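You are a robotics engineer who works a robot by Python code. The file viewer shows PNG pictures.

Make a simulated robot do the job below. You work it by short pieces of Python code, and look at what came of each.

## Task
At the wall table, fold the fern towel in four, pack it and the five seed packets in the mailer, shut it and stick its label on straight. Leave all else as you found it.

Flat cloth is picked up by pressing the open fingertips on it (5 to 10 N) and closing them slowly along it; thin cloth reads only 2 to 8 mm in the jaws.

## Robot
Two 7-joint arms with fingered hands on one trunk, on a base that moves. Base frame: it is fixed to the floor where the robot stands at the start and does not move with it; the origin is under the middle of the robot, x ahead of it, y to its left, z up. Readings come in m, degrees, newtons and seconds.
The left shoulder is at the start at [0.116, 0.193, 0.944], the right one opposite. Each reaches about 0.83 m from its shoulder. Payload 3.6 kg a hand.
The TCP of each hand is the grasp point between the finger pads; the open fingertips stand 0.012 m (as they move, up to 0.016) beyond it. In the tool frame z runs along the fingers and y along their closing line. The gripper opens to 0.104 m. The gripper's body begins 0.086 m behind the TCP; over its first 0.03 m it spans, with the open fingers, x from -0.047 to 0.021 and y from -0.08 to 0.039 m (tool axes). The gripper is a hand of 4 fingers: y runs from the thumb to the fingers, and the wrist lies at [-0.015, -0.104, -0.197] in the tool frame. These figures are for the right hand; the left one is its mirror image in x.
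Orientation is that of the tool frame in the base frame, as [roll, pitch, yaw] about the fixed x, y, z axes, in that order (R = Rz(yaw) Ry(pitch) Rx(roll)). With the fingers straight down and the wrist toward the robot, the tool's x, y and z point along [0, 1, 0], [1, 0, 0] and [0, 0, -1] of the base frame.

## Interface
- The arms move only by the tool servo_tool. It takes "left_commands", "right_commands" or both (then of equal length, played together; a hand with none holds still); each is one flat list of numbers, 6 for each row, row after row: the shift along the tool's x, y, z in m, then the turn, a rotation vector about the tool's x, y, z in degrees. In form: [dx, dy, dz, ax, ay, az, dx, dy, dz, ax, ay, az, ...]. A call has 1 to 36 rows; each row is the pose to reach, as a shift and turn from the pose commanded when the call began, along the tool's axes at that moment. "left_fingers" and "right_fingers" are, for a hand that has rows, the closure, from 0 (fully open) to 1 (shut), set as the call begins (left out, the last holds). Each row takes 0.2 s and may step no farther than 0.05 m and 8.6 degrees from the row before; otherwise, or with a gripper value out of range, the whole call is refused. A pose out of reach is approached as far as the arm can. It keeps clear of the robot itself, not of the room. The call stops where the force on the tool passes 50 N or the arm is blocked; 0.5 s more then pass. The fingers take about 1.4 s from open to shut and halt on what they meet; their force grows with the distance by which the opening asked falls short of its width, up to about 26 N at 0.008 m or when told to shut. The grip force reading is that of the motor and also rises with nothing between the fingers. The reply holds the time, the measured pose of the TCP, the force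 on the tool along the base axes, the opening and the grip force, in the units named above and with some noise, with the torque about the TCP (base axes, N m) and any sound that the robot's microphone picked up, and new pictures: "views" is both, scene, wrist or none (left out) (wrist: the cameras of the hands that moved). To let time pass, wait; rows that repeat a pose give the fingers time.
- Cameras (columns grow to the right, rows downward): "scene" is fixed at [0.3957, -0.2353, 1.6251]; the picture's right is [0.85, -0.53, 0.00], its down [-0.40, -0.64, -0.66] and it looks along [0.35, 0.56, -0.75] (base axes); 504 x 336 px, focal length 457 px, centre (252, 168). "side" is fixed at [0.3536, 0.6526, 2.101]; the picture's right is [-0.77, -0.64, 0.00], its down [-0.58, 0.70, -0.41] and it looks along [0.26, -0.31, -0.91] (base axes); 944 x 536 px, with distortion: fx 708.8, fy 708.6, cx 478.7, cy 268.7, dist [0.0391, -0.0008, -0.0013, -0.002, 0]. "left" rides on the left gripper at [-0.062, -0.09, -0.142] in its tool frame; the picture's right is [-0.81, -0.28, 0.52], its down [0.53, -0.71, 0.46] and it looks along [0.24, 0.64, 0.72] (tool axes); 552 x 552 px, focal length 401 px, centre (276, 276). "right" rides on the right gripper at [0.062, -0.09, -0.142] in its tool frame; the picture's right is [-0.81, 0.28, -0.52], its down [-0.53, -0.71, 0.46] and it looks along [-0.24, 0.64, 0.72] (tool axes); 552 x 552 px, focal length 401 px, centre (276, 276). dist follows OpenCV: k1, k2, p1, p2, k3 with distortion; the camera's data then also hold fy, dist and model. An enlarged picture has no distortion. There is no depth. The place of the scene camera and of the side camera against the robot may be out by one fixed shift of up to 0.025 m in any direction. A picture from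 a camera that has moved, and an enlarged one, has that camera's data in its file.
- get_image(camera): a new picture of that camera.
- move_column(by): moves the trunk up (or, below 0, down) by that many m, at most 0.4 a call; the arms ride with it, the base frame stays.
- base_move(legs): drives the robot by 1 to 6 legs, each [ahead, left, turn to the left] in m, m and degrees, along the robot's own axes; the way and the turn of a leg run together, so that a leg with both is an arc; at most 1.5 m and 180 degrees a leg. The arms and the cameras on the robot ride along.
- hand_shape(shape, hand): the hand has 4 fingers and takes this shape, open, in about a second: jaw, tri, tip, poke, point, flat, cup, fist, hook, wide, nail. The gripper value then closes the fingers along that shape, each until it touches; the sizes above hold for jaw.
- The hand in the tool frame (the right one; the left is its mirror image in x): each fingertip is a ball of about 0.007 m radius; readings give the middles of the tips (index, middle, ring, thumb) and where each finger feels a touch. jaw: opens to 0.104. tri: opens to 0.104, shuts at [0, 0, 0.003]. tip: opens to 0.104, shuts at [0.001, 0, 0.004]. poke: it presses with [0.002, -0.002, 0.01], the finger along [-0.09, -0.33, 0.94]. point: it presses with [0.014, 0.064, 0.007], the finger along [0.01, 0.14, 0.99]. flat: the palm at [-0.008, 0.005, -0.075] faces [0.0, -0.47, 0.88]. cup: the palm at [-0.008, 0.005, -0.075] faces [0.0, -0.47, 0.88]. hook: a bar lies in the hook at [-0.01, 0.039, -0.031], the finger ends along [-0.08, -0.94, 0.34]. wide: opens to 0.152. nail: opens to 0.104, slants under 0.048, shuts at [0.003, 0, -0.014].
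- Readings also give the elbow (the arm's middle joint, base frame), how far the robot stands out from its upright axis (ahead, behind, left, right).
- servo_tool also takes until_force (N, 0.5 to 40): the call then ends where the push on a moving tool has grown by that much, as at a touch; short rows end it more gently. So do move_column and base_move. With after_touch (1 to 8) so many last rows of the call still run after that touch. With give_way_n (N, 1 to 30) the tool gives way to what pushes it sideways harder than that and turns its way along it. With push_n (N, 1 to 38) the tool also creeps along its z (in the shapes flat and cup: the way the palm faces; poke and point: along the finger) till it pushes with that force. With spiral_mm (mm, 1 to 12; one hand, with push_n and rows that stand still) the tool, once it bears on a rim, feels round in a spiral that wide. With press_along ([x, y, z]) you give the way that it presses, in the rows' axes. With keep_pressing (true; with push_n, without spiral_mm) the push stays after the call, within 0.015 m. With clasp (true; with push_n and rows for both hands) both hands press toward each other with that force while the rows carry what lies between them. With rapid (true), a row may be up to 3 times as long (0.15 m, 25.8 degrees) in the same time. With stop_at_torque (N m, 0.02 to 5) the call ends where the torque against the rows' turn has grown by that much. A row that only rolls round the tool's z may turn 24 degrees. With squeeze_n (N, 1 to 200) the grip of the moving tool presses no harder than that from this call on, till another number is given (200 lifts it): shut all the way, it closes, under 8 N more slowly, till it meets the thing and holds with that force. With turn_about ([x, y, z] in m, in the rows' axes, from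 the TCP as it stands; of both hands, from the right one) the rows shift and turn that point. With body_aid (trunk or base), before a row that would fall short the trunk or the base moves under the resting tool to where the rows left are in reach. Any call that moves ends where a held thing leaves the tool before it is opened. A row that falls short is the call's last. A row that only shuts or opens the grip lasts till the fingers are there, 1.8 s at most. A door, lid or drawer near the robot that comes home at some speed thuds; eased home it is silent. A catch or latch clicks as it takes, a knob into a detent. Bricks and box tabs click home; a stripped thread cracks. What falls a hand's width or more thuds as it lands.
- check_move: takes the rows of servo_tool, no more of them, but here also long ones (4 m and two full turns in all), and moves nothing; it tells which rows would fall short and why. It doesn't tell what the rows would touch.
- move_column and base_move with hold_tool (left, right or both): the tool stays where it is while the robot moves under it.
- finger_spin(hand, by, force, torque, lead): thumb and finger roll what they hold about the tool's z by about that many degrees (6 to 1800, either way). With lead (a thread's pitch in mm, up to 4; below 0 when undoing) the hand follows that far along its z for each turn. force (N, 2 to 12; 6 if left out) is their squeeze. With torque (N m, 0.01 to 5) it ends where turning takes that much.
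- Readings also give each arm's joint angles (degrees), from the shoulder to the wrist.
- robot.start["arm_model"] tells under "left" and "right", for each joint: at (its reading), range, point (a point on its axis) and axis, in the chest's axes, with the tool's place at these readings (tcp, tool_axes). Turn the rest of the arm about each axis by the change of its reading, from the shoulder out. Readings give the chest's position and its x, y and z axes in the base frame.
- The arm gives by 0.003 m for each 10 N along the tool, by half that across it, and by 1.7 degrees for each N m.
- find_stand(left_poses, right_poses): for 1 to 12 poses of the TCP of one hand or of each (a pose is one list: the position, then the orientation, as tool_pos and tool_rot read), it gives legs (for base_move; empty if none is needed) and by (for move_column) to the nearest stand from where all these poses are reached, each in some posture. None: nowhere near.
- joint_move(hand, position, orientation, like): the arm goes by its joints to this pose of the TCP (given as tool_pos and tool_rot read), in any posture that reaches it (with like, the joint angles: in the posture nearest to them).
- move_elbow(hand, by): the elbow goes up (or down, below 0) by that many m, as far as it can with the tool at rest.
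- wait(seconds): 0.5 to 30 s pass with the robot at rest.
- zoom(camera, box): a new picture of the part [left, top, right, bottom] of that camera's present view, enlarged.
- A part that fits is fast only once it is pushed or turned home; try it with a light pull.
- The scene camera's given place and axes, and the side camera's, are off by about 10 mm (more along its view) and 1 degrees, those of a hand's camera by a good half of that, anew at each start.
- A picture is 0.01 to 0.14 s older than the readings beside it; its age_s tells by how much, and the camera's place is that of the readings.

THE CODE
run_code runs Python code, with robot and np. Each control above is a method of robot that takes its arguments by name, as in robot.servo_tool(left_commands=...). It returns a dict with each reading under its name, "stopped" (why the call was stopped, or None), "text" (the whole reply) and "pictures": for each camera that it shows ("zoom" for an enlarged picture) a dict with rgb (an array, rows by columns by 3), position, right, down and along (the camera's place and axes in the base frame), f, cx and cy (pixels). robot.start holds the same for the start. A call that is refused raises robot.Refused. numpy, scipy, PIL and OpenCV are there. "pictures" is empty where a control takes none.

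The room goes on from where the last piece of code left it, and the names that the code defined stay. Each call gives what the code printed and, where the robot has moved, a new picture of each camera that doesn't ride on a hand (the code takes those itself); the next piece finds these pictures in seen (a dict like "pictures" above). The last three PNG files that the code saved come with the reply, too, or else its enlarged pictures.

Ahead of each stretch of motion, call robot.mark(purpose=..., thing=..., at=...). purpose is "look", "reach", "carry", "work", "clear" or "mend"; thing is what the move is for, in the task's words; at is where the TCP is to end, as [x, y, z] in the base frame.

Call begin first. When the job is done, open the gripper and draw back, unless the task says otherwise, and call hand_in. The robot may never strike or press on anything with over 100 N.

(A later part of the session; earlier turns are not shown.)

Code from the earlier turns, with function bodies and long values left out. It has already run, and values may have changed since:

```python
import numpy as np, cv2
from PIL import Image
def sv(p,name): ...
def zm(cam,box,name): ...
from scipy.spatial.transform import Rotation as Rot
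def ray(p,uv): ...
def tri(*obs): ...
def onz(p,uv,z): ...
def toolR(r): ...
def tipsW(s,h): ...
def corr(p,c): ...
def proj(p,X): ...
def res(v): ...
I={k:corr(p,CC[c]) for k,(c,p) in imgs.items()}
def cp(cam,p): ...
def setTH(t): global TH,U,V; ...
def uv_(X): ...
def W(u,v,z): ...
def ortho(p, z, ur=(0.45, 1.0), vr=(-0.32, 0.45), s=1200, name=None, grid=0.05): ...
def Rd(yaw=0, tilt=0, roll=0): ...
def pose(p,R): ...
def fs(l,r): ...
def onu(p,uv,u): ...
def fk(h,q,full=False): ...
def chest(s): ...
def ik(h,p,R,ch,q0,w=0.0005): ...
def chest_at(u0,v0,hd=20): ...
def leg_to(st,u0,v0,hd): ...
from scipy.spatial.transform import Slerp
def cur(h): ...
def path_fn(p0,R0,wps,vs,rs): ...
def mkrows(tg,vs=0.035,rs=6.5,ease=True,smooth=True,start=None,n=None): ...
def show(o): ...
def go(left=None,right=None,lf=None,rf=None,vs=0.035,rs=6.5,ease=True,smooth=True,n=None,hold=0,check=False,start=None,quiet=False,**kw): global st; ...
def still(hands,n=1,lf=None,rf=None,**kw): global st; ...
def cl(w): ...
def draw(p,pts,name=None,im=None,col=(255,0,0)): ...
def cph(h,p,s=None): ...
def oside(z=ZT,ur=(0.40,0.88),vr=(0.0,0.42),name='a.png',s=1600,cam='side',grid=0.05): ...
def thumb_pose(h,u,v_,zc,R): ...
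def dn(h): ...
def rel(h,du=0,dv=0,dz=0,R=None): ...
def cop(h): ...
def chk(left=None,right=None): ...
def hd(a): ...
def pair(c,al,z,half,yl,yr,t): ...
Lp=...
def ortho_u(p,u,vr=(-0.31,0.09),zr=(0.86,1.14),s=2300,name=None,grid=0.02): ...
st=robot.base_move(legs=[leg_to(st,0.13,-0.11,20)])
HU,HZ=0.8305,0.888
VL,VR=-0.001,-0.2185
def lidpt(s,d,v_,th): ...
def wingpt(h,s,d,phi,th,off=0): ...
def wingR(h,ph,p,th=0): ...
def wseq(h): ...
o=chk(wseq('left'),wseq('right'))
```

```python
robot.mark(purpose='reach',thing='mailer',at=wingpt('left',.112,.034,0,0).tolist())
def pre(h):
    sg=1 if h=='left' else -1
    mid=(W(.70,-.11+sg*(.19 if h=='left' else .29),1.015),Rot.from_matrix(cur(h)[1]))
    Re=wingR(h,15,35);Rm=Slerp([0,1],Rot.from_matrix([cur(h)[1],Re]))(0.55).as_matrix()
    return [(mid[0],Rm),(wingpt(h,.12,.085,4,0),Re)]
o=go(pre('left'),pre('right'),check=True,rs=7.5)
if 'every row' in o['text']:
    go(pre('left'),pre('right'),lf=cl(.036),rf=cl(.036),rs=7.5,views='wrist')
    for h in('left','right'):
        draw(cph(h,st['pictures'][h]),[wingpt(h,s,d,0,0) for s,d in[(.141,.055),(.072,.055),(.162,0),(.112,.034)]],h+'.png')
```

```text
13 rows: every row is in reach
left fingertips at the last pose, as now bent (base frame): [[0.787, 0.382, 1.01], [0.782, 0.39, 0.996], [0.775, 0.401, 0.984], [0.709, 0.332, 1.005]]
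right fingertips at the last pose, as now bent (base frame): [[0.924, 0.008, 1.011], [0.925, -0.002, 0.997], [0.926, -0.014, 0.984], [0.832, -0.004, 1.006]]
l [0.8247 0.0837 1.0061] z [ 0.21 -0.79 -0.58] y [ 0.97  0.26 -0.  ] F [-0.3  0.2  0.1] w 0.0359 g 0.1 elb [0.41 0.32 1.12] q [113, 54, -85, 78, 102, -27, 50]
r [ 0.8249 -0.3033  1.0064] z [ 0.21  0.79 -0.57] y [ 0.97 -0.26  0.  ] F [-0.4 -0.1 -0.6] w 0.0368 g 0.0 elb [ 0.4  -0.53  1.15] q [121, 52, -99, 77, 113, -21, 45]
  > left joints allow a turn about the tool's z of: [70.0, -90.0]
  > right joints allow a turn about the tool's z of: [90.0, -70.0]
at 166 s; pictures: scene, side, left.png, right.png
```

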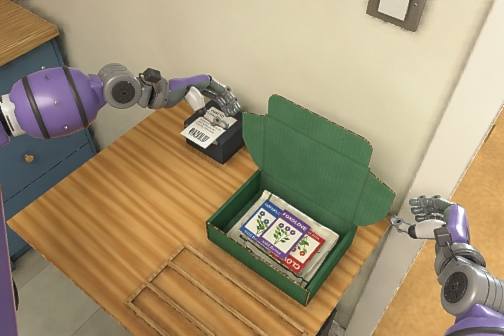

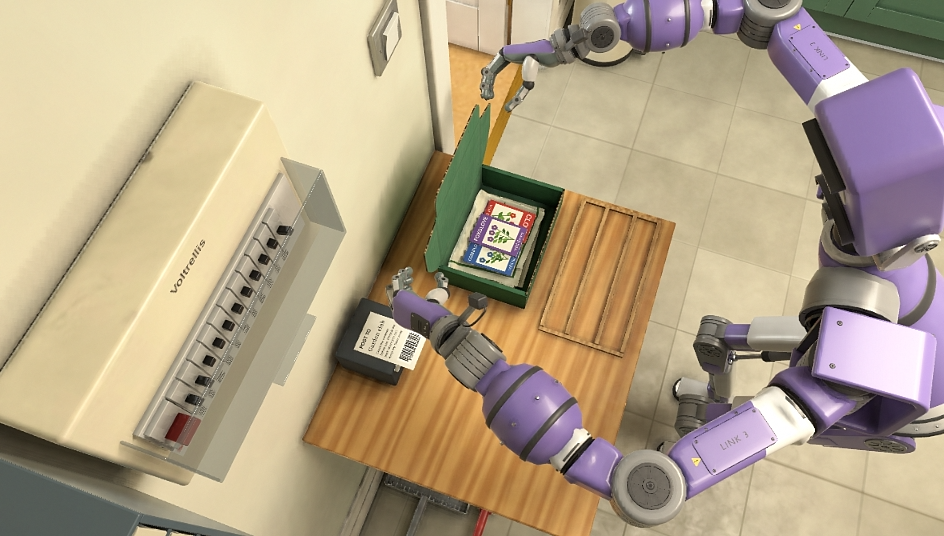

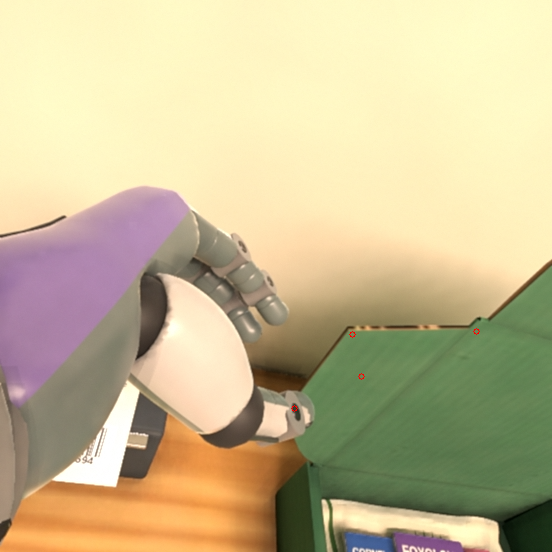

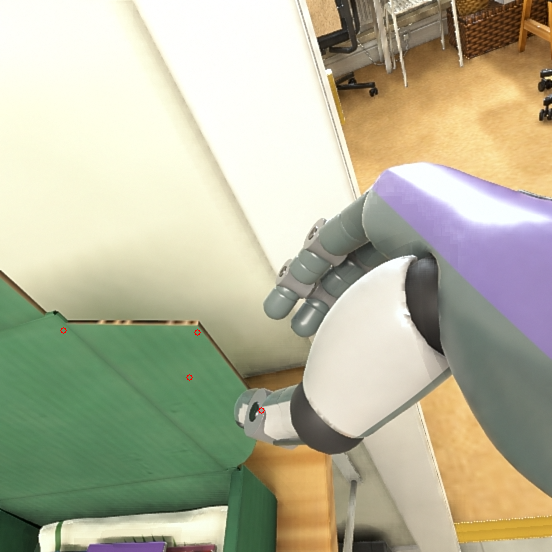

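```python
Lh=cph('left',st['pictures']['left']);Rh=cph('right',st['pictures']['right'])
for nm,o_ in dict(tipL=[(Lh,(348,327)),(I['Za'],(296,381)),(I['Zb'],(35,124))],tipR=[(Rh,(199,322)),(I['Za'],(447,32)),(I['Z4'],(427,237))],rootL=[(Lh,(471,327)),(I['Z4'],(145,67))],rootR=[(Rh,(65,321)),(I['Z4'],(371,187))],hL=[(Lh,(311,464)),(I['Za'],(333,410))],hR=[(Rh,(240,467)),(I['Za'],(432,173))]).items():
    X,r=tri(*o_);print(nm,uv_(X),r)
```

```text
tipL [0.8326 0.0541 1.0292] [0.0021, 0.0017, 0.0007]
tipR [ 0.8328 -0.2737  1.0279] [0.0031, 0.0015, 0.0019]
rootL [0.8326 0.     1.0491] [0.0006, 0.0006]
rootR [ 0.8301 -0.2217  1.0524] [0.002, 0.002]
hL [0.8267 0.015  0.9008] [0.0018, 0.0018]
hR [ 0.8307 -0.228   0.8914] [0.0025, 0.0025]
at 166 s; pictures: none, as the robot has not moved
```

```python
HU=0.8322;VL,VR=-0.0005,-0.2192
SG,DG=.112,.033
def both(f): return f('left'),f('right')
go(*both(lambda h:[(wingpt(h,.114,.055,2,0),wingR(h,12,35)),(wingpt(h,SG,DG,4,0),wingR(h,12,35))]),vs=0.016,quiet=True)
still(['left','right'],n=3,lf=1,rf=1,squeeze_n=5,views='wrist')
for h in('left','right'): sv(st['pictures'][h],h+'.png')
b=zm('side',[400,70,600,330],'b.png')
```

```text
l [0.8298 0.0344 1.0008] z [ 0.18 -0.8  -0.57] y [0.98 0.21 0.  ] F [ 0.3  0.3 -0.2] w 0.0 g 5.4 elb [0.43 0.3  1.12] q [112, 49, -86, 78, 97, -25, 54]
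r [ 0.8295 -0.2518  1.0013] z [ 0.17  0.8  -0.58] y [ 0.98 -0.21 -0.  ] F [-0.3 -0.4 -1.3] w 0.0006 g 5.4 elb [ 0.43 -0.51  1.15] q [122, 46, -101, 77, 108, -19, 51]
  > left_touch: [[-0.0042, -0.0018, 0.0032], [0.0123, -0.0009, 0.0022], [0.028, 0.001, 0.0], [-0.0004, -0.0054, 0.0044]]
  > right_touch: [[0.0048, -0.0033, 0.0023], -, [-0.0282, 0.0021, -0.0004], [0.0015, -0.0052, 0.0027]]
  > left joints allow a turn about the tool's z of: [10.0, -90.0]
  > right joints allow a turn about the tool's z of: [80.0, -70.0]
at 170 s; pictures: scene, side, left.png, right.png, b.png
```

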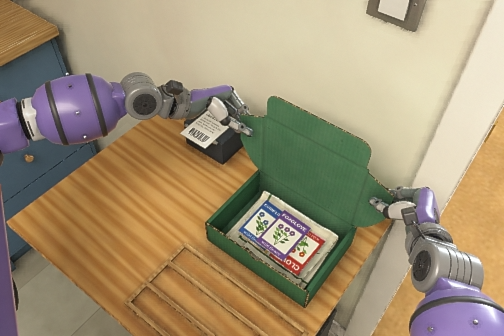

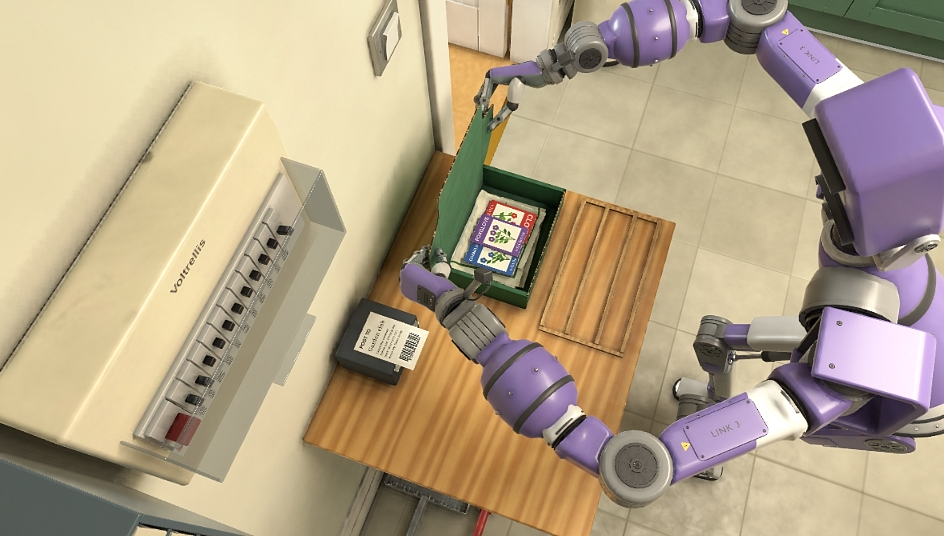

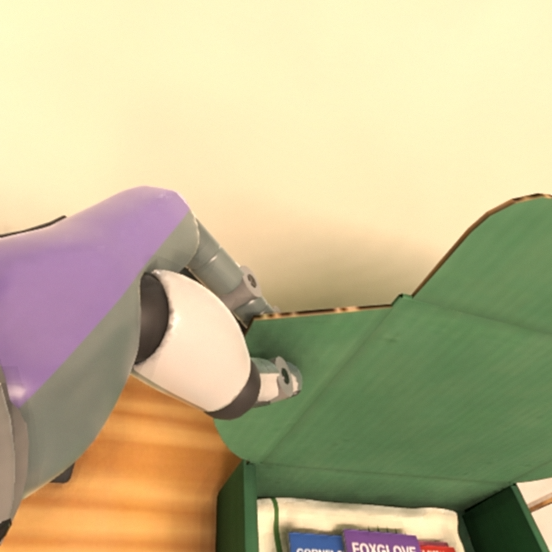

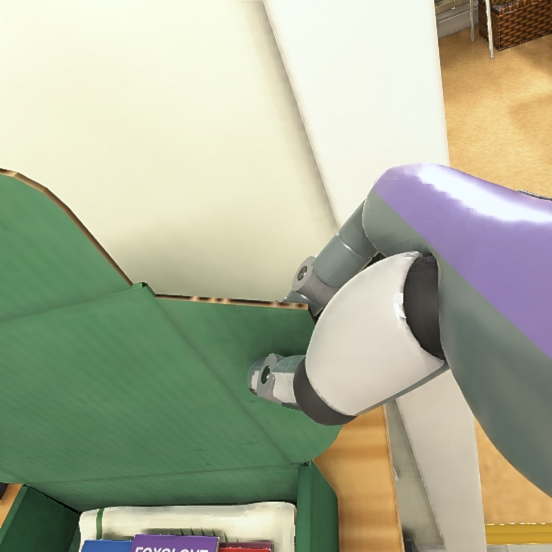

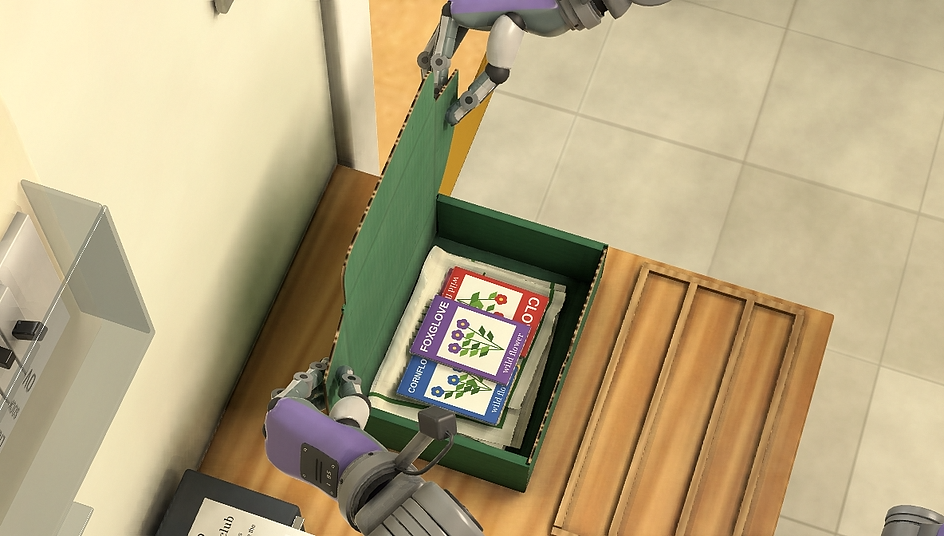

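```python
robot.mark(purpose='work',thing='mailer',at=wingpt('left',SG,DG,95,0).tolist())
HU=0.8315
go(*both(lambda h:[(wingpt(h,SG,DG,f,0),wingR(h,fh,35)) for f,fh in[(20,22),(38,38),(56,52)]]),rs=6,views='wrist')
print(st['left_torque'],st['right_torque'])
for h in('left','right'): sv(st['pictures'][h],h+'.png')
b=zm('side',[400,70,600,330],'b.png')
```

```text
l [0.8049 0.0192 1.0028] z [ 0.65 -0.5  -0.57] y [0.61 0.79 0.  ] F [-0.5  5.9  0.4] w 0.0 g 5.5 elb [0.44 0.28 1.1 ] q [109, 45, -83, 106, 22, -69, 144]
r [ 0.8049 -0.2416  1.0004] z [ 0.65  0.51 -0.57] y [ 0.62 -0.79  0.01] F [-0.6 -5.7  0.8] w 0.0026 g 4.7 elb [ 0.44 -0.5   1.14] q [120, 43, -98, 104, 24, -64, 153]
  > left_touch: [[-0.0057, 0.0, 0.0055], [0.0111, 0.0004, 0.0041], [0.0269, -0.001, 0.0012], [0.0002, -0.0031, 0.0027]]
  > right_touch: [[0.006, 0.0, 0.0038], [-0.0121, 0.0007, 0.0021], [-0.0282, 0.0029, -0.001], [-0.0005, -0.0031, 0.0028]]
  > left joints allow a turn about the tool's z of: [80.0, -100.0]
  > right joints allow a turn about the tool's z of: [110.0, -80.0]
[0.03, 0.01, 0.0] [-0.01, -0.01, 0.02]
at 172 s; pictures: scene, side, left.png, right.png, b.png
```

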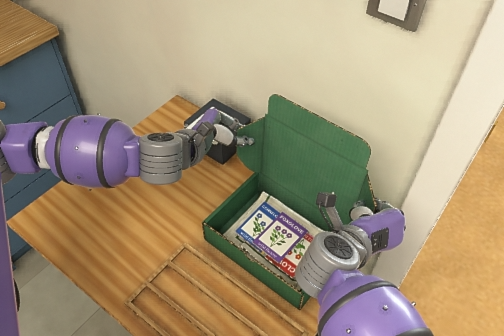

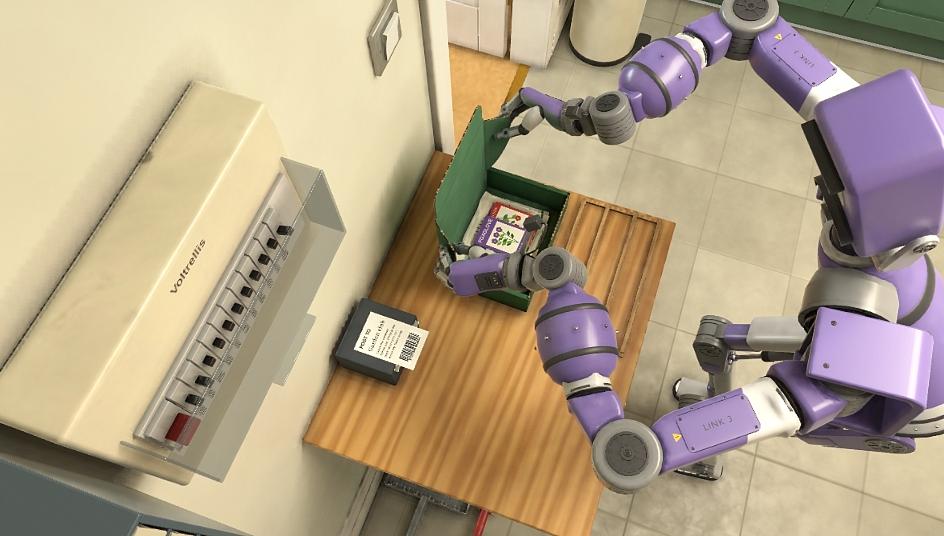

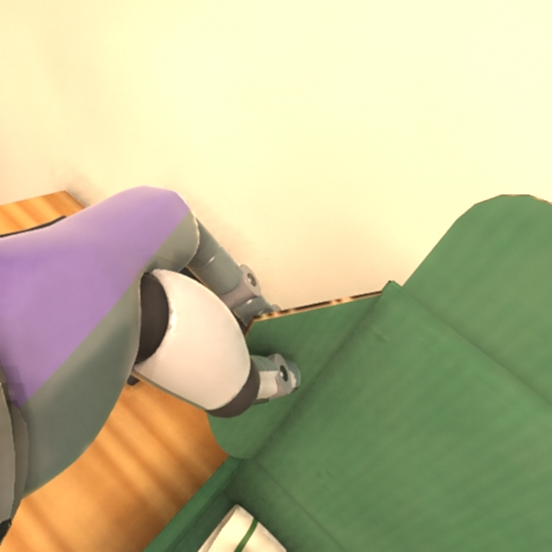

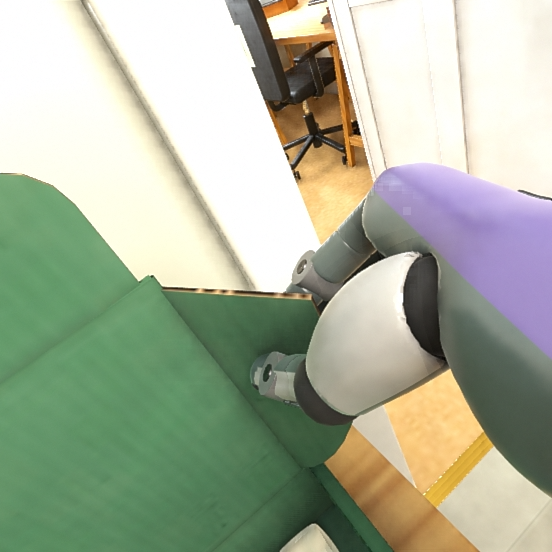

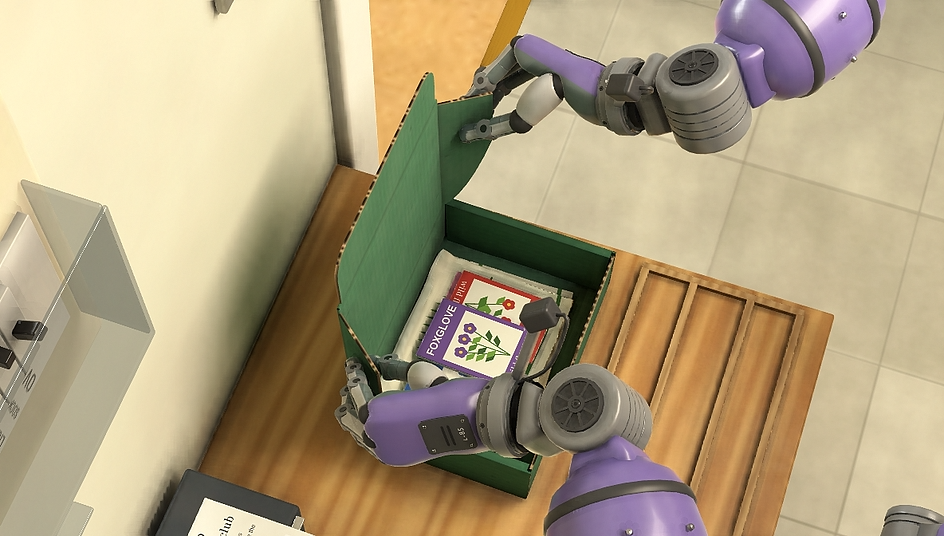

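```python
Lh=cph('left',st['pictures']['left']);Rh=cph('right',st['pictures']['right']);bs=cp('side',b)
c_=zm('scene',[190,80,400,320],'a.png');cs=cp('scene',c_)
print('FRt',uv_(onz(bs,(614,253),.8885)),'FLb',uv_(onz(bs,(526,498),.8235)),'BRt',uv_(onz(bs,(447,200),.890)))
for nm,o_ in dict(tipL=[(Lh,(254,319)),(bs,(380,374))],tipR=[(Rh,(313,297)),(bs,(493,94))],rootL=[(Lh,(383,292)),(bs,(339,310))],rootR=[(Rh,(162,289)),(bs,(438,103))],hR=[(Rh,(308,467)),(bs,(446,203))]).items():
    X,r=tri(*o_);print(nm,uv_(X),r)
```

```text
FRt [ 0.6479 -0.2233  0.8885] FLb [0.6533 0.0162 0.8235] BRt [ 0.8167 -0.2249  0.89  ]
tipL [0.784  0.033  1.0327] [0.0006, 0.0006]
tipR [ 0.787  -0.2604  1.0312] [0.0025, 0.0025]
rootL [ 8.3090e-01 -5.0000e-04  1.0499e+00] [0.0011, 0.0011]
rootR [ 0.8247 -0.221   1.0499] [0.0014, 0.0014]
hR [ 0.8181 -0.2224  0.8908] [0.002, 0.002]
at 172 s; pictures: a.png
```

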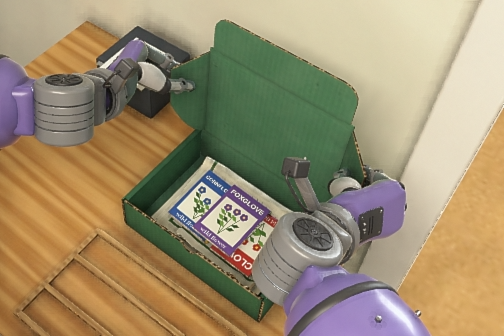

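```python
HU=0.8255;VL,VR=0.001,-0.218
o=go(*both(lambda h:[(wingpt(h,SG,DG,f,0),wingR(h,fh,35)) for f,fh in[(76,62),(98,70)]]),rs=4,check=True)
if 'every row' in o['text']:
    go(*both(lambda h:[(wingpt(h,SG,DG,f,0),wingR(h,fh,35)) for f,fh in[(76,62),(98,70)]]),rs=4,hold=2,views='wrist')
    print(st['left_torque'],st['right_torque'])
    for h in('left','right'): sv(st['pictures'][h],h+'.png')
    b=zm('side',[400,70,600,330],'b.png')
```

```text
6 rows: every row is in reach
left fingertips at the last pose, as now bent (base frame): [[0.753, 0.27, 1.0], [0.742, 0.27, 0.986], [0.73, 0.27, 0.976], [0.748, 0.256, 0.996]]
right fingertips at the last pose, as now bent (base frame): [[0.824, 0.075, 1.002], [0.818, 0.066, 0.989], [0.809, 0.057, 0.977], [0.812, 0.082, 0.999]]
l [ 7.923e-01 -6.000e-04  9.997e-01] z [ 0.77 -0.27 -0.57] y [0.33 0.94 0.  ] F [-0.5  9.9  2.5] w 0.0 g 5.5 elb [0.47 0.22 1.1 ] q [110, 32, -85, 103, 19, -95, 158]
r [ 0.7922 -0.2135  1.0013] z [ 0.77  0.27 -0.57] y [ 0.33 -0.94  0.  ] F [-0.6 -9.5 -0.2] w 0.0009 g 5.3 elb [ 0.48 -0.43  1.11] q [113, 29, -89, 101, 21, -94, 160]
  > left_touch: [[-0.0068, 0.0048, 0.0068], [0.0086, 0.0005, 0.0058], -, [-0.0006, -0.011, -0.0216]]
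  > right_touch: [[0.0064, 0.0061, 0.007], [-0.0103, -0.0004, 0.0061], -, [0.0002, -0.0123, -0.0229]]
  > left joints allow a turn about the tool's z of: [120.0, -60.0]
  > right joints allow a turn about the tool's z of: [60.0, -130.0]
[0.0, 0.03, 0.26] [0.02, 0.01, -0.18]
at 174 s; pictures: scene, side, left.png, right.png, b.png
```

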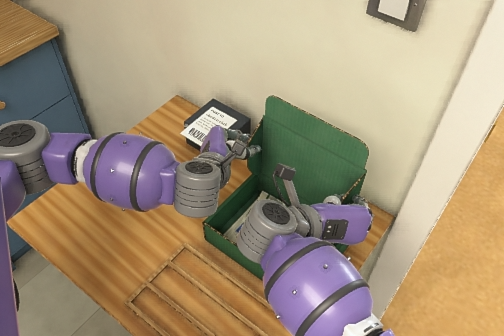

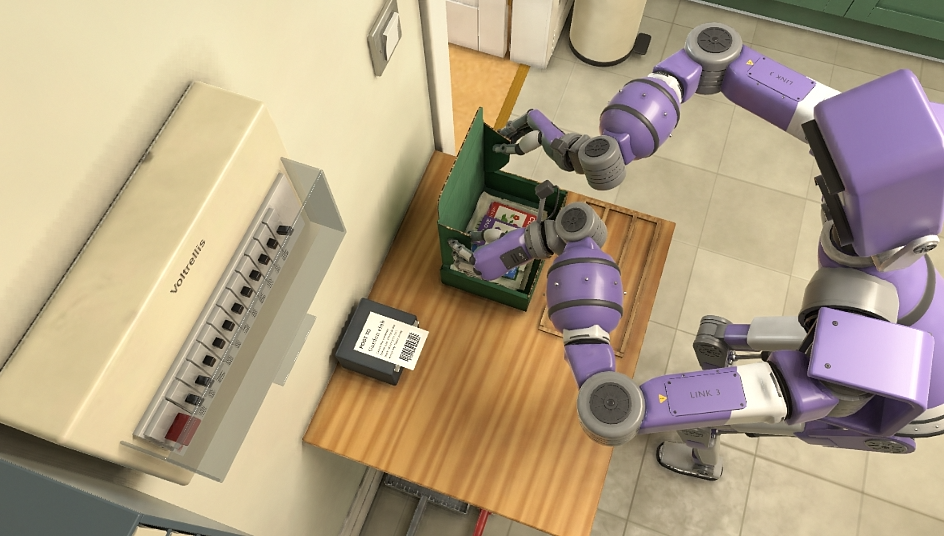

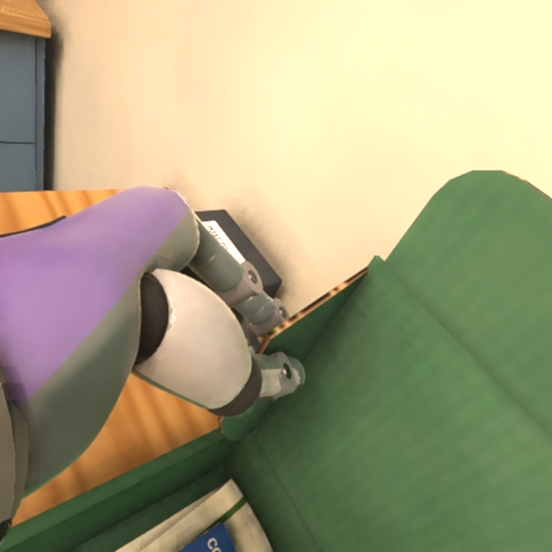

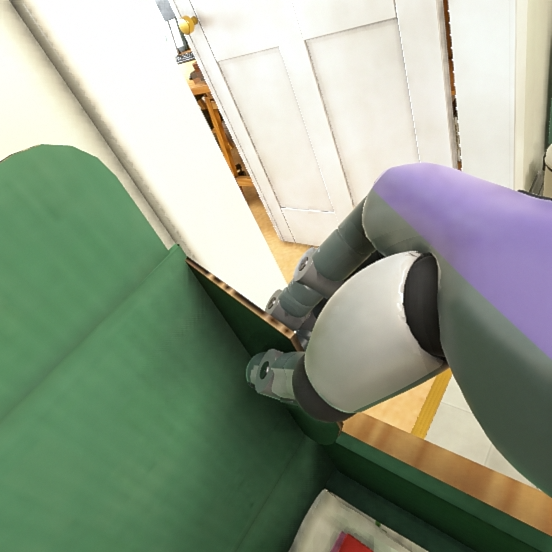

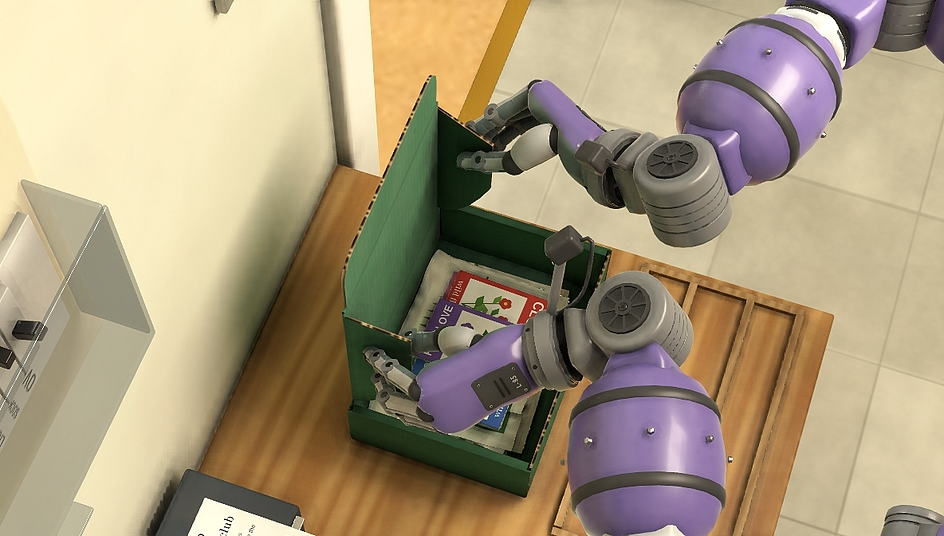

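```python
Lh=cph('left',st['pictures']['left']);Rh=cph('right',st['pictures']['right']);bs=cp('side',b)
print('FRt',uv_(onz(bs,(611,250),.8885)),'FLb',uv_(onz(bs,(526,496),.8235)),'BLb',uv_(onz(bs,(350,439),.8235)))
for nm,o_ in dict(tipL=[(Lh,(263,343)),(bs,(410,343))],tipR=[(Rh,(297,338)),(bs,(493,145))],rootL=[(Lh,(367,271)),(bs,(346,315))],rootR=[(Rh,(188,260)),(bs,(440,108))]).items():
    X,r=tri(*o_);print(nm,uv_(X),r)
for h in('left','right'): print([uv_(t) for t in tipsW(st,h)],st[h+'_mean force'])
```

```text
FRt [ 0.6516 -0.2255  0.8885] FLb [0.6539 0.0143 0.8235] BLb [0.8286 0.0155 0.8235]
tipL [ 0.7705 -0.0029  1.0269] [0.0011, 0.0011]
tipR [ 0.7697 -0.2103  1.028 ] [0.0014, 0.0014]
rootL [0.8238 0.0015 1.0496] [0.0011, 0.0011]
rootR [ 0.8204 -0.2159  1.0511] [0.0015, 0.0015]
[array([0.8036, 0.0045, 1.0027]), array([0.7905, 0.0054, 0.9883]), array([0.7794, 0.0093, 0.9772]), array([ 0.7929, -0.0101,  0.9995])] [-4.13, 9.05, 3.38]
[array([ 0.8037, -0.2205,  1.0026]), array([ 0.7922, -0.2201,  0.9903]), array([ 0.78  , -0.226 ,  0.9799]), array([ 0.7909, -0.2051,  1.0013])] [3.34, -8.62, -0.14]
at 174 s; pictures: none, as the robot has not moved
```

```python
HU=0.823;VL,VR=0.0015,-0.2162
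def idx_pose(h,P,R,w):
    t=np.array([-.006 if h=='left' else .006,w/2+.007,.0038]);return (P-R@t,R)
def f1(h):
    p,R=cur(h)
    return [(p+R[:,1]*-0.003,wingR(h,66,35)),idx_pose(h,wingpt(h,.112,.033,84,0,.009),wingR(h,54,33),.05),idx_pose(h,wingpt(h,.112,.040,70,0,.009),wingR(h,42,30),.05)]
go(*both(f1),rs=5,vs=0.012,lf=cl(.05),rf=cl(.05),hold=2,views='wrist')
for h in('left','right'): sv(st['pictures'][h],h+'.png');print([uv_(t) for t in tipsW(st,h)],st[h+'_mean force'])
b=zm('side',[400,70,600,330],'b.png')
```

```text
l [0.7587 0.0028 0.9961] z [ 0.56 -0.65 -0.51] y [ 0.76  0.65 -0.01] F [0.3 1.8 0.2] w 0.0502 g 0.1 elb [0.41 0.31 1.09] q [106, 53, -84, 115, 18, -58, 145]
r [ 0.7602 -0.2188  0.9968] z [ 0.57  0.65 -0.5 ] y [ 0.75 -0.66 -0.01] F [-0.2 -2.3  0.2] w 0.0499 g 0.0 elb [ 0.41 -0.53  1.1 ] q [107, 50, -85, 115, 18, -58, 147]
  > left_touch: [[-0.0068, 0.0274, 0.0059], -, -, -]
  > right_touch: [[0.0065, 0.0269, 0.0072], -, -, -]
  > left joints allow a turn about the tool's z of: [60.0, -80.0]
  > right joints allow a turn about the tool's z of: [100.0, -60.0]
[array([0.7876, 0.0185, 0.9994]), array([0.7815, 0.0251, 0.9844]), array([0.7736, 0.0334, 0.9733]), array([ 0.7358, -0.0207,  0.9945])] [0.08, 1.26, 0.43]
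[array([ 0.7892, -0.235 ,  0.9992]), array([ 0.7825, -0.2424,  0.985 ]), array([ 0.7759, -0.2504,  0.9737]), array([ 0.7367, -0.1954,  0.9949])] [0.98, -1.36, 0.76]
at 177 s; pictures: scene, side, left.png, right.png, b.png
```

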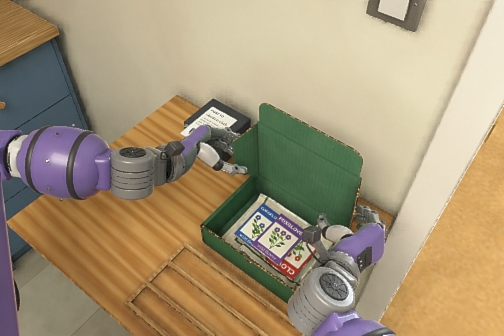

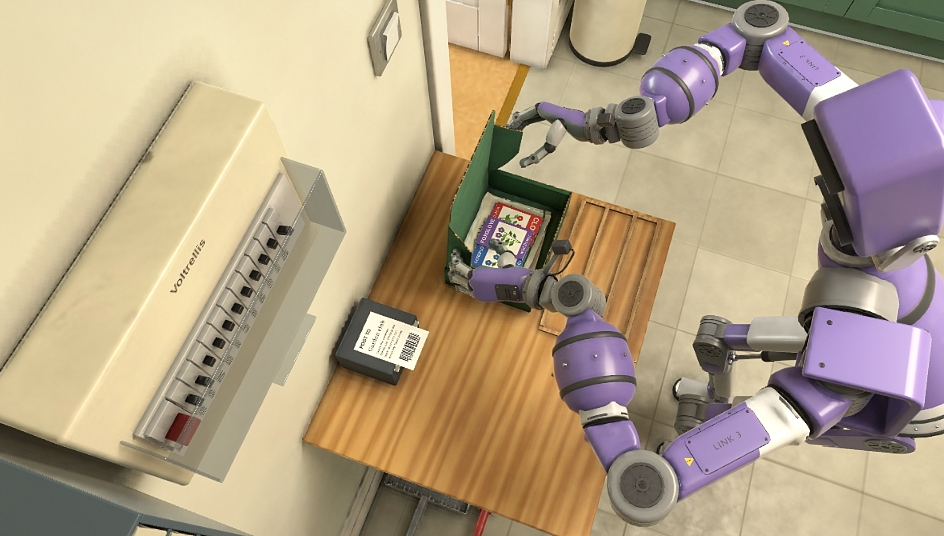

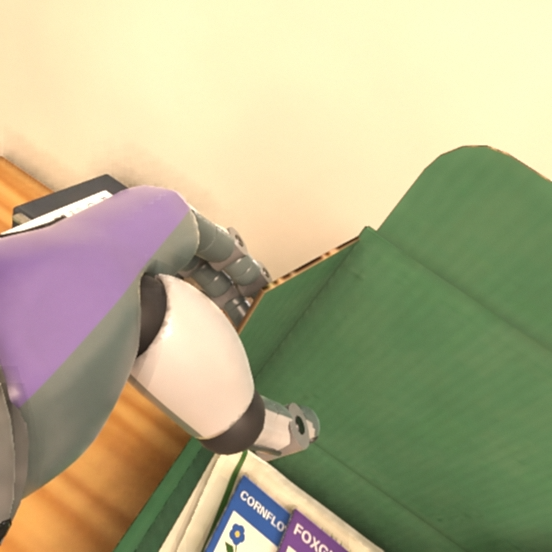

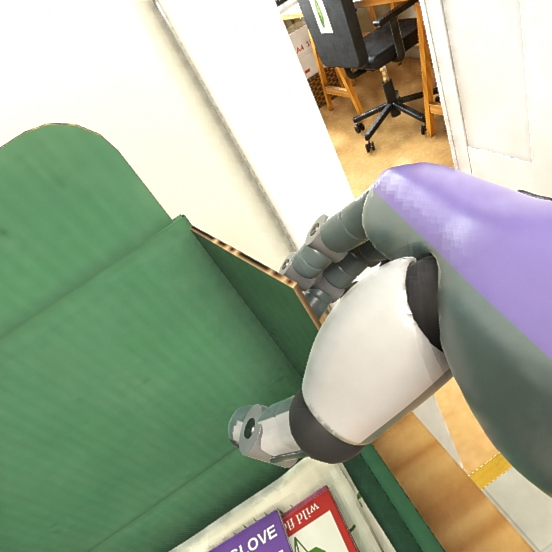

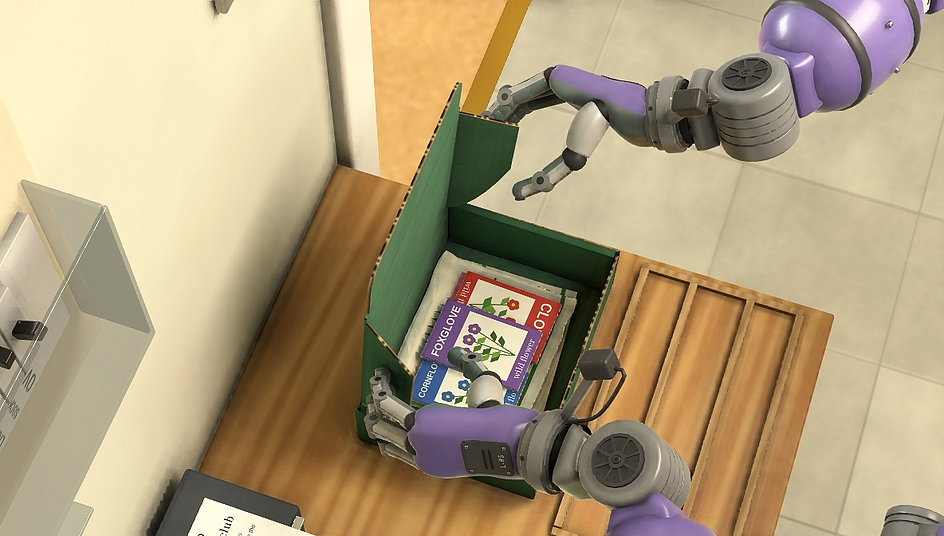

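```python
robot.mark(purpose='reach',thing='mailer',at=W(.81,-.11,1.10).tolist())
Lp=[(W(.752,.045,.998),wingR('left',38,30)),(W(.755,.08,1.0),wingR('left',25,32)),(W(.76,.10,1.0),wingR('left',15,35)),(W(.76,.105,1.0),wingR('left',10,35))]
Rp=[(W(.752,-.262,1.0),wingR('right',42,30)),(W(.755,-.275,1.07),wingR('right',36,45)),(W(.775,-.21,1.15),wingR('right',22,68)),(W(.80,-.125,1.15),Rd(0,8))]
o=go(Lp,Rp,check=True,rs=7)
if 'every row' in o['text']:
    go(Lp,Rp,rs=7,rf=cl(.036),views='wrist')
    for h in('left','right'): sv(st['pictures'][h],h+'.png')
    b=zm('side',[400,70,600,330],'b.png')
```

```text
13 rows: every row is in reach
left fingertips at the last pose, as now bent (base frame): [[0.711, 0.369, 1.001], [0.706, 0.377, 0.987], [0.7, 0.388, 0.977], [0.652, 0.34, 0.997]]
right fingertips at the last pose, as now bent (base frame): [[0.821, 0.174, 1.148], [0.828, 0.158, 1.149], [0.834, 0.143, 1.153], [0.764, 0.146, 1.141]]
l [0.7618 0.1051 0.9992] z [ 0.15 -0.81 -0.57] y [0.98 0.18 0.  ] F [ 0.2 -1.1  0.1] w 0.0499 g 0.0 elb [0.36 0.35 1.14] q [120, 65, -98, 90, 119, -22, 34]
r [ 0.7991 -0.1229  1.1493] z [ 0.13 -0.   -0.99] y [0.99 0.01 0.13] F [-0.9 -0.2  0.7] w 0.0364 g 0.1 elb [ 0.48 -0.35  1.25] q [141, 13, -90, 65, 71, -76, 54]
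  > left joints allow a turn about the tool's z of: [0.0, -120.0]
  > right joints allow a turn about the tool's z of: [50.0, -70.0]
at 180 s; pictures: scene, side, left.png, right.png, b.png
```

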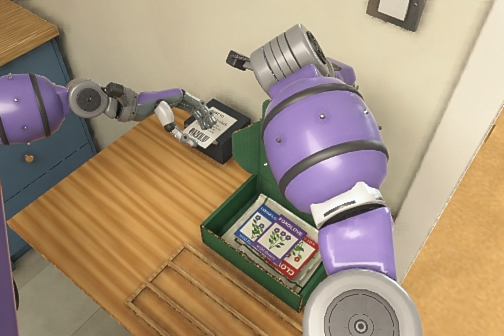

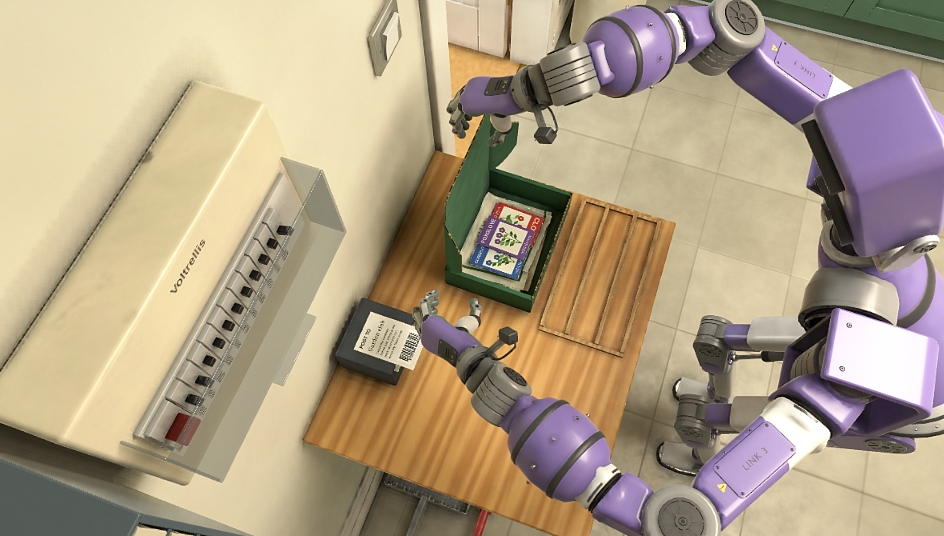

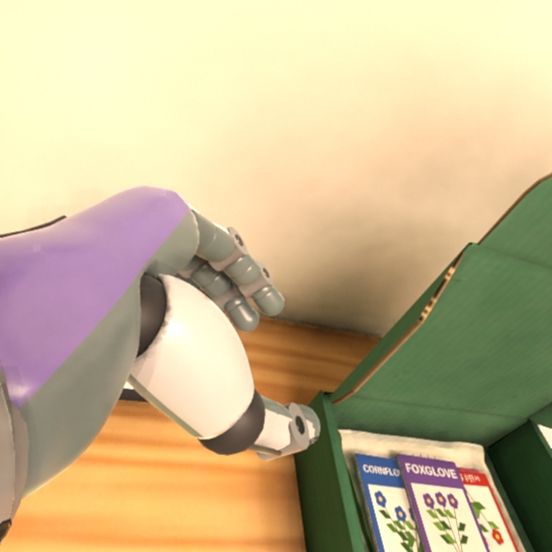

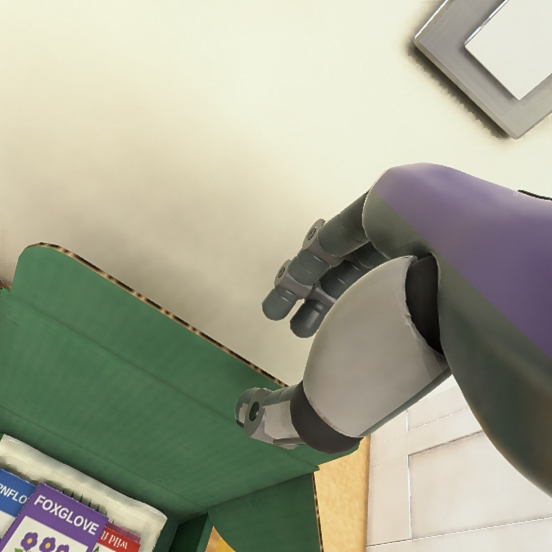

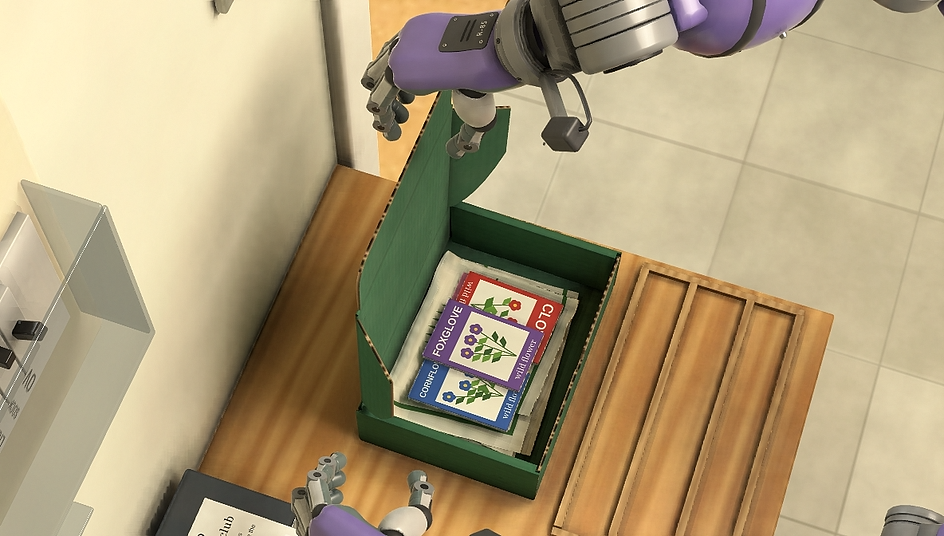

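```python
Lh=cph('left',st['pictures']['left']);Rh=cph('right',st['pictures']['right']);bs=cp('side',b)
print('FRt',uv_(onz(bs,(620,254),.8885)),'FLb',uv_(onz(bs,(533,499),.8235)),'BLb',uv_(onz(bs,(359,440),.8235)),'BRt',uv_(onz(bs,(451,204),.8895)))
for nm,o_ in dict(tipL=[(Lh,(421,320)),(bs,(391,381))],rootL=[(Lh,(463,252)),(bs,(357,316))],flapL=[(Rh,(50,244)),(bs,(359,263))],flapL2=[(Lh,(551,175)),(bs,(358,268))]).items():
    X,r=tri(*o_);print(nm,uv_(X),r)
print('flap top',[uv_(onz(Rh,q,1.114)) for q in[(60,247),(170,312),(285,385)]],[uv_(onz(bs,q,1.114)) for q in[(364,252),(399,180),(432,112)]])
print('R root',uv_(onz(Rh,(314,471),1.05)),'Rtip',uv_(onz(bs,(510,107),1.029)))
```

```text
FRt [ 0.6423 -0.2242  0.8885] FLb [0.6469 0.0149 0.8235] BLb [0.8202 0.0136 0.8235] BRt [ 0.8116 -0.2223  0.8895]
tipL [0.7736 0.0352 1.0299] [0.0001, 0.0001]
rootL [ 0.8161 -0.0014  1.0492] [0.0004, 0.0004]
flapL [ 0.8165 -0.0152  1.1139] [0.0009, 0.0009]
flapL2 [ 0.8177 -0.0146  1.1042] [0.0008, 0.0008]
flap top [array([ 0.8187, -0.0194,  1.114 ]), array([ 0.8187, -0.0774,  1.114 ]), array([ 0.8158, -0.1487,  1.114 ])] [array([ 0.8155, -0.0249,  1.114 ]), array([ 0.8127, -0.0956,  1.114 ]), array([ 0.8099, -0.1656,  1.114 ])]
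R root [ 0.8145 -0.218   1.05  ] Rtip [ 0.7678 -0.2508  1.029 ]
at 180 s; pictures: none, as the robot has not moved
```

```python
HU=0.8155;BY=-1.2
def flappt(r,f,th,v_=-.10,off=0):
    t=np.radians(th);a=np.radians(th+f)
    return W(HU-.167*np.sin(t)-r*np.sin(a)+off*np.cos(a),v_,HZ+.167*np.cos(t)+r*np.cos(a)+off*np.sin(a))
go(None,[(W(.812,-.103,1.125),Rd(BY,6)),(flappt(.046,0,0.4),Rd(BY,5))],vs=0.02,quiet=True)
still(['right'],n=2,rf=1,squeeze_n=8)
wp=[(flappt(.046,f,th),Rd(BY,t)) for f,th,t in[(20,2.5,24),(45,4.5,46),(70,6,66),(90,6.5,78),(106,7,86)]]
o=go(None,wp,rs=6,check=True)
if 'every row' in o['text']:
    robot.mark(purpose='work',thing='mailer',at=wp[-1][0].tolist())
    go(None,wp,rs=6,hold=2,views='wrist');print(st['right_torque'],st['right_mean force'])
    sv(st['pictures']['right'],'right.png');Lp_=robot.get_image(camera='left')['pictures']['left'];sv(Lp_,'left.png')
    b=zm('side',[400,70,600,330],'b.png')
```

```text
l [0.7619 0.1047 0.9996] z [ 0.15 -0.81 -0.57] y [0.98 0.18 0.  ] F [-0.3  0.9 -0.7] w 0.0499 g 0.1 elb [0.36 0.35 1.14] q [121, 65, -98, 90, 119, -22, 35]
r [ 0.8161 -0.1012  1.1002] z [ 0.1  0.  -1. ] y [ 1.   -0.02  0.1 ] F [0.6 0.6 0.4] w 0.0009 g 8.3 elb [ 0.5  -0.32  1.23] q [138, 8, -93, 59, 71, -73, 56]
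  > right_touch: [[0.006, -0.0011, 0.004], [-0.0109, -0.0012, 0.0033], [-0.0281, -0.0007, -0.0005], [0.0001, -0.0037, 0.0028]]
  > right joints allow a turn about the tool's z of: [40.0, -60.0]
15 rows: every row is in reach
right fingertips at the last pose, as now bent (base frame): [[0.743, 0.17, 1.04], [0.747, 0.154, 1.041], [0.751, 0.137, 1.04], [0.742, 0.164, 1.026]]
l [0.7602 0.1033 0.999 ] z [ 0.15 -0.81 -0.57] y [0.98 0.18 0.  ] F [-0.5  0.2  0. ] w 0.0499 g 0.0 elb [0.36 0.35 1.14] q [120, 65, -98, 90, 119, -22, 35]
r [ 0.7485 -0.0979  1.0411] z [ 1.   -0.02 -0.06] y [ 0.06 -0.01  1.  ] F [-0.9  2.5  9.1] w 0.0015 g 8.3 elb [ 0.5  -0.35  1.11] q [116, 12, -122, 96, -39, -105, 119]
  > right_touch: [[0.006, 0.002, 0.0067], [-0.0128, 0.0048, 0.0091], [-0.0283, 0.0005, 0.0028], [0.0012, -0.0062, -0.0038]]
  > right joints allow a turn about the tool's z of: [130.0, -250.0]
[-0.07, -0.23, -0.06] [-1.23, 0.63, 9.14]
at 187 s; pictures: scene, side, right.png, left.png, b.png
```

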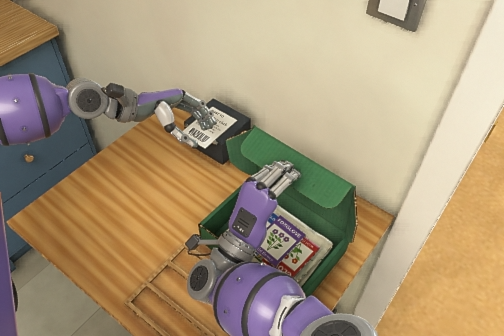

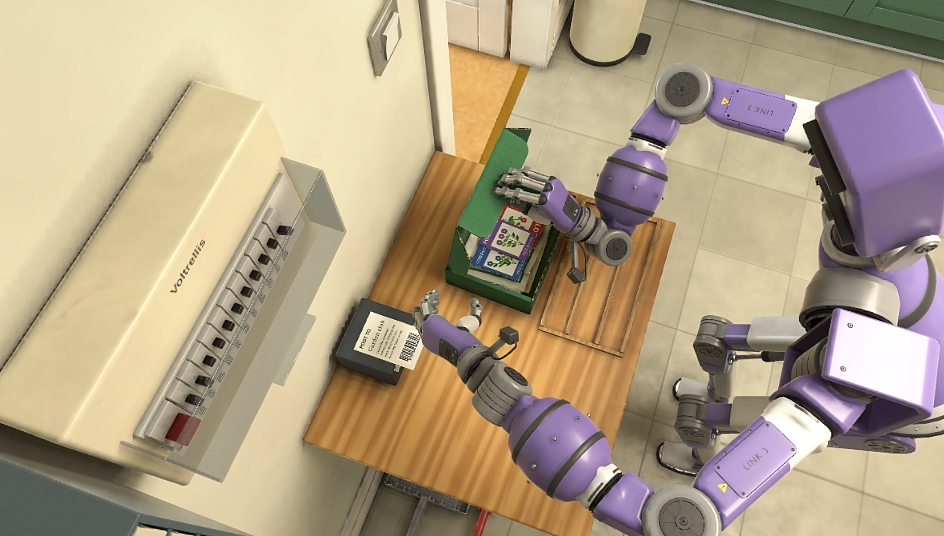

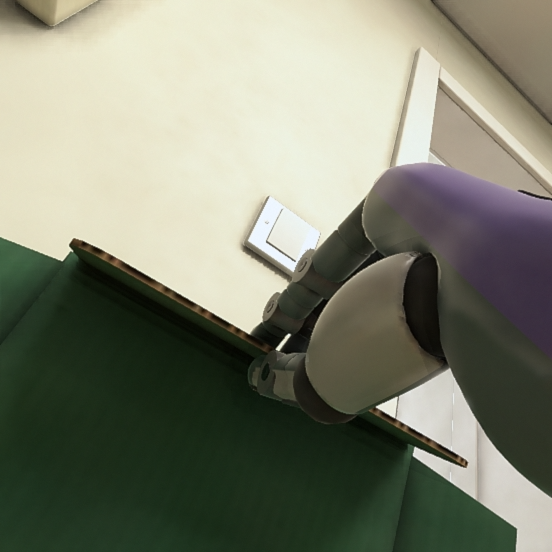

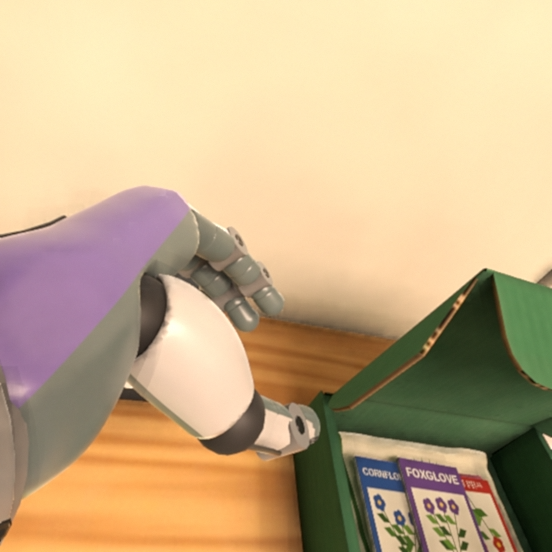

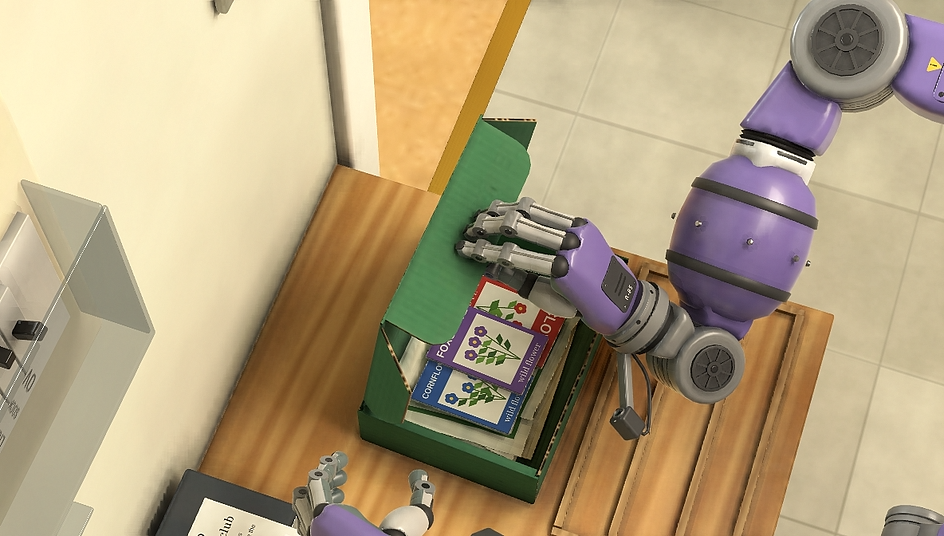

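```python
Lh=cph('left',Lp_);bs=cp('side',b)
print('crease',uv_(tri((Lh,(488,270)),(bs,(385,320)))[0]))
robot.mark(purpose='reach',thing='mailer',at=W(.79,-.105,1.12).tolist())
wp=[(flappt(.05,85,5),Rd(BY,76)),(flappt(.062,64,4),Rd(BY,58)),(flappt(.092,54,3),Rd(BY,42)),(W(.76,-.103,1.138),Rd(BY,20)),(W(.788,-.105,1.125),Rd(BY,4))]
o=go(None,wp,rs=7,check=True)
if 'every row' in o['text']:
    go(None,wp,rs=7,rf=cl(.045),views='wrist')
    sv(st['pictures']['right'],'right.png');Lp_=robot.get_image(camera='left')['pictures']['left'];sv(Lp_,'left.png')
    b=zm('side',[400,70,600,330],'b.png')
```

```text
crease [ 0.7932 -0.0022  1.0547]
13 rows: every row is in reach
right fingertips at the last pose, as now bent (base frame): [[0.785, 0.178, 1.115], [0.792, 0.163, 1.116], [0.796, 0.146, 1.119], [0.772, 0.168, 1.117]]
l [0.7607 0.1033 0.9992] z [ 0.15 -0.81 -0.57] y [0.98 0.18 0.  ] F [-0.1  0.6  0.7] w 0.0499 g 0.0 elb [0.36 0.35 1.14] q [120, 65, -98, 90, 119, -22, 35]
r [ 0.7912 -0.1077  1.1207] z [ 0.05 -0.   -1.  ] y [ 1.   -0.03  0.05] F [-0.2  0.4 -0.3] w 0.0452 g 0.0 elb [ 0.5  -0.33  1.22] q [134, 9, -79, 63, 64, -84, 53]
  > right joints allow a turn about the tool's z of: [50.0, -70.0]
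at 190 s; pictures: scene, side, right.png, left.png, b.png
```

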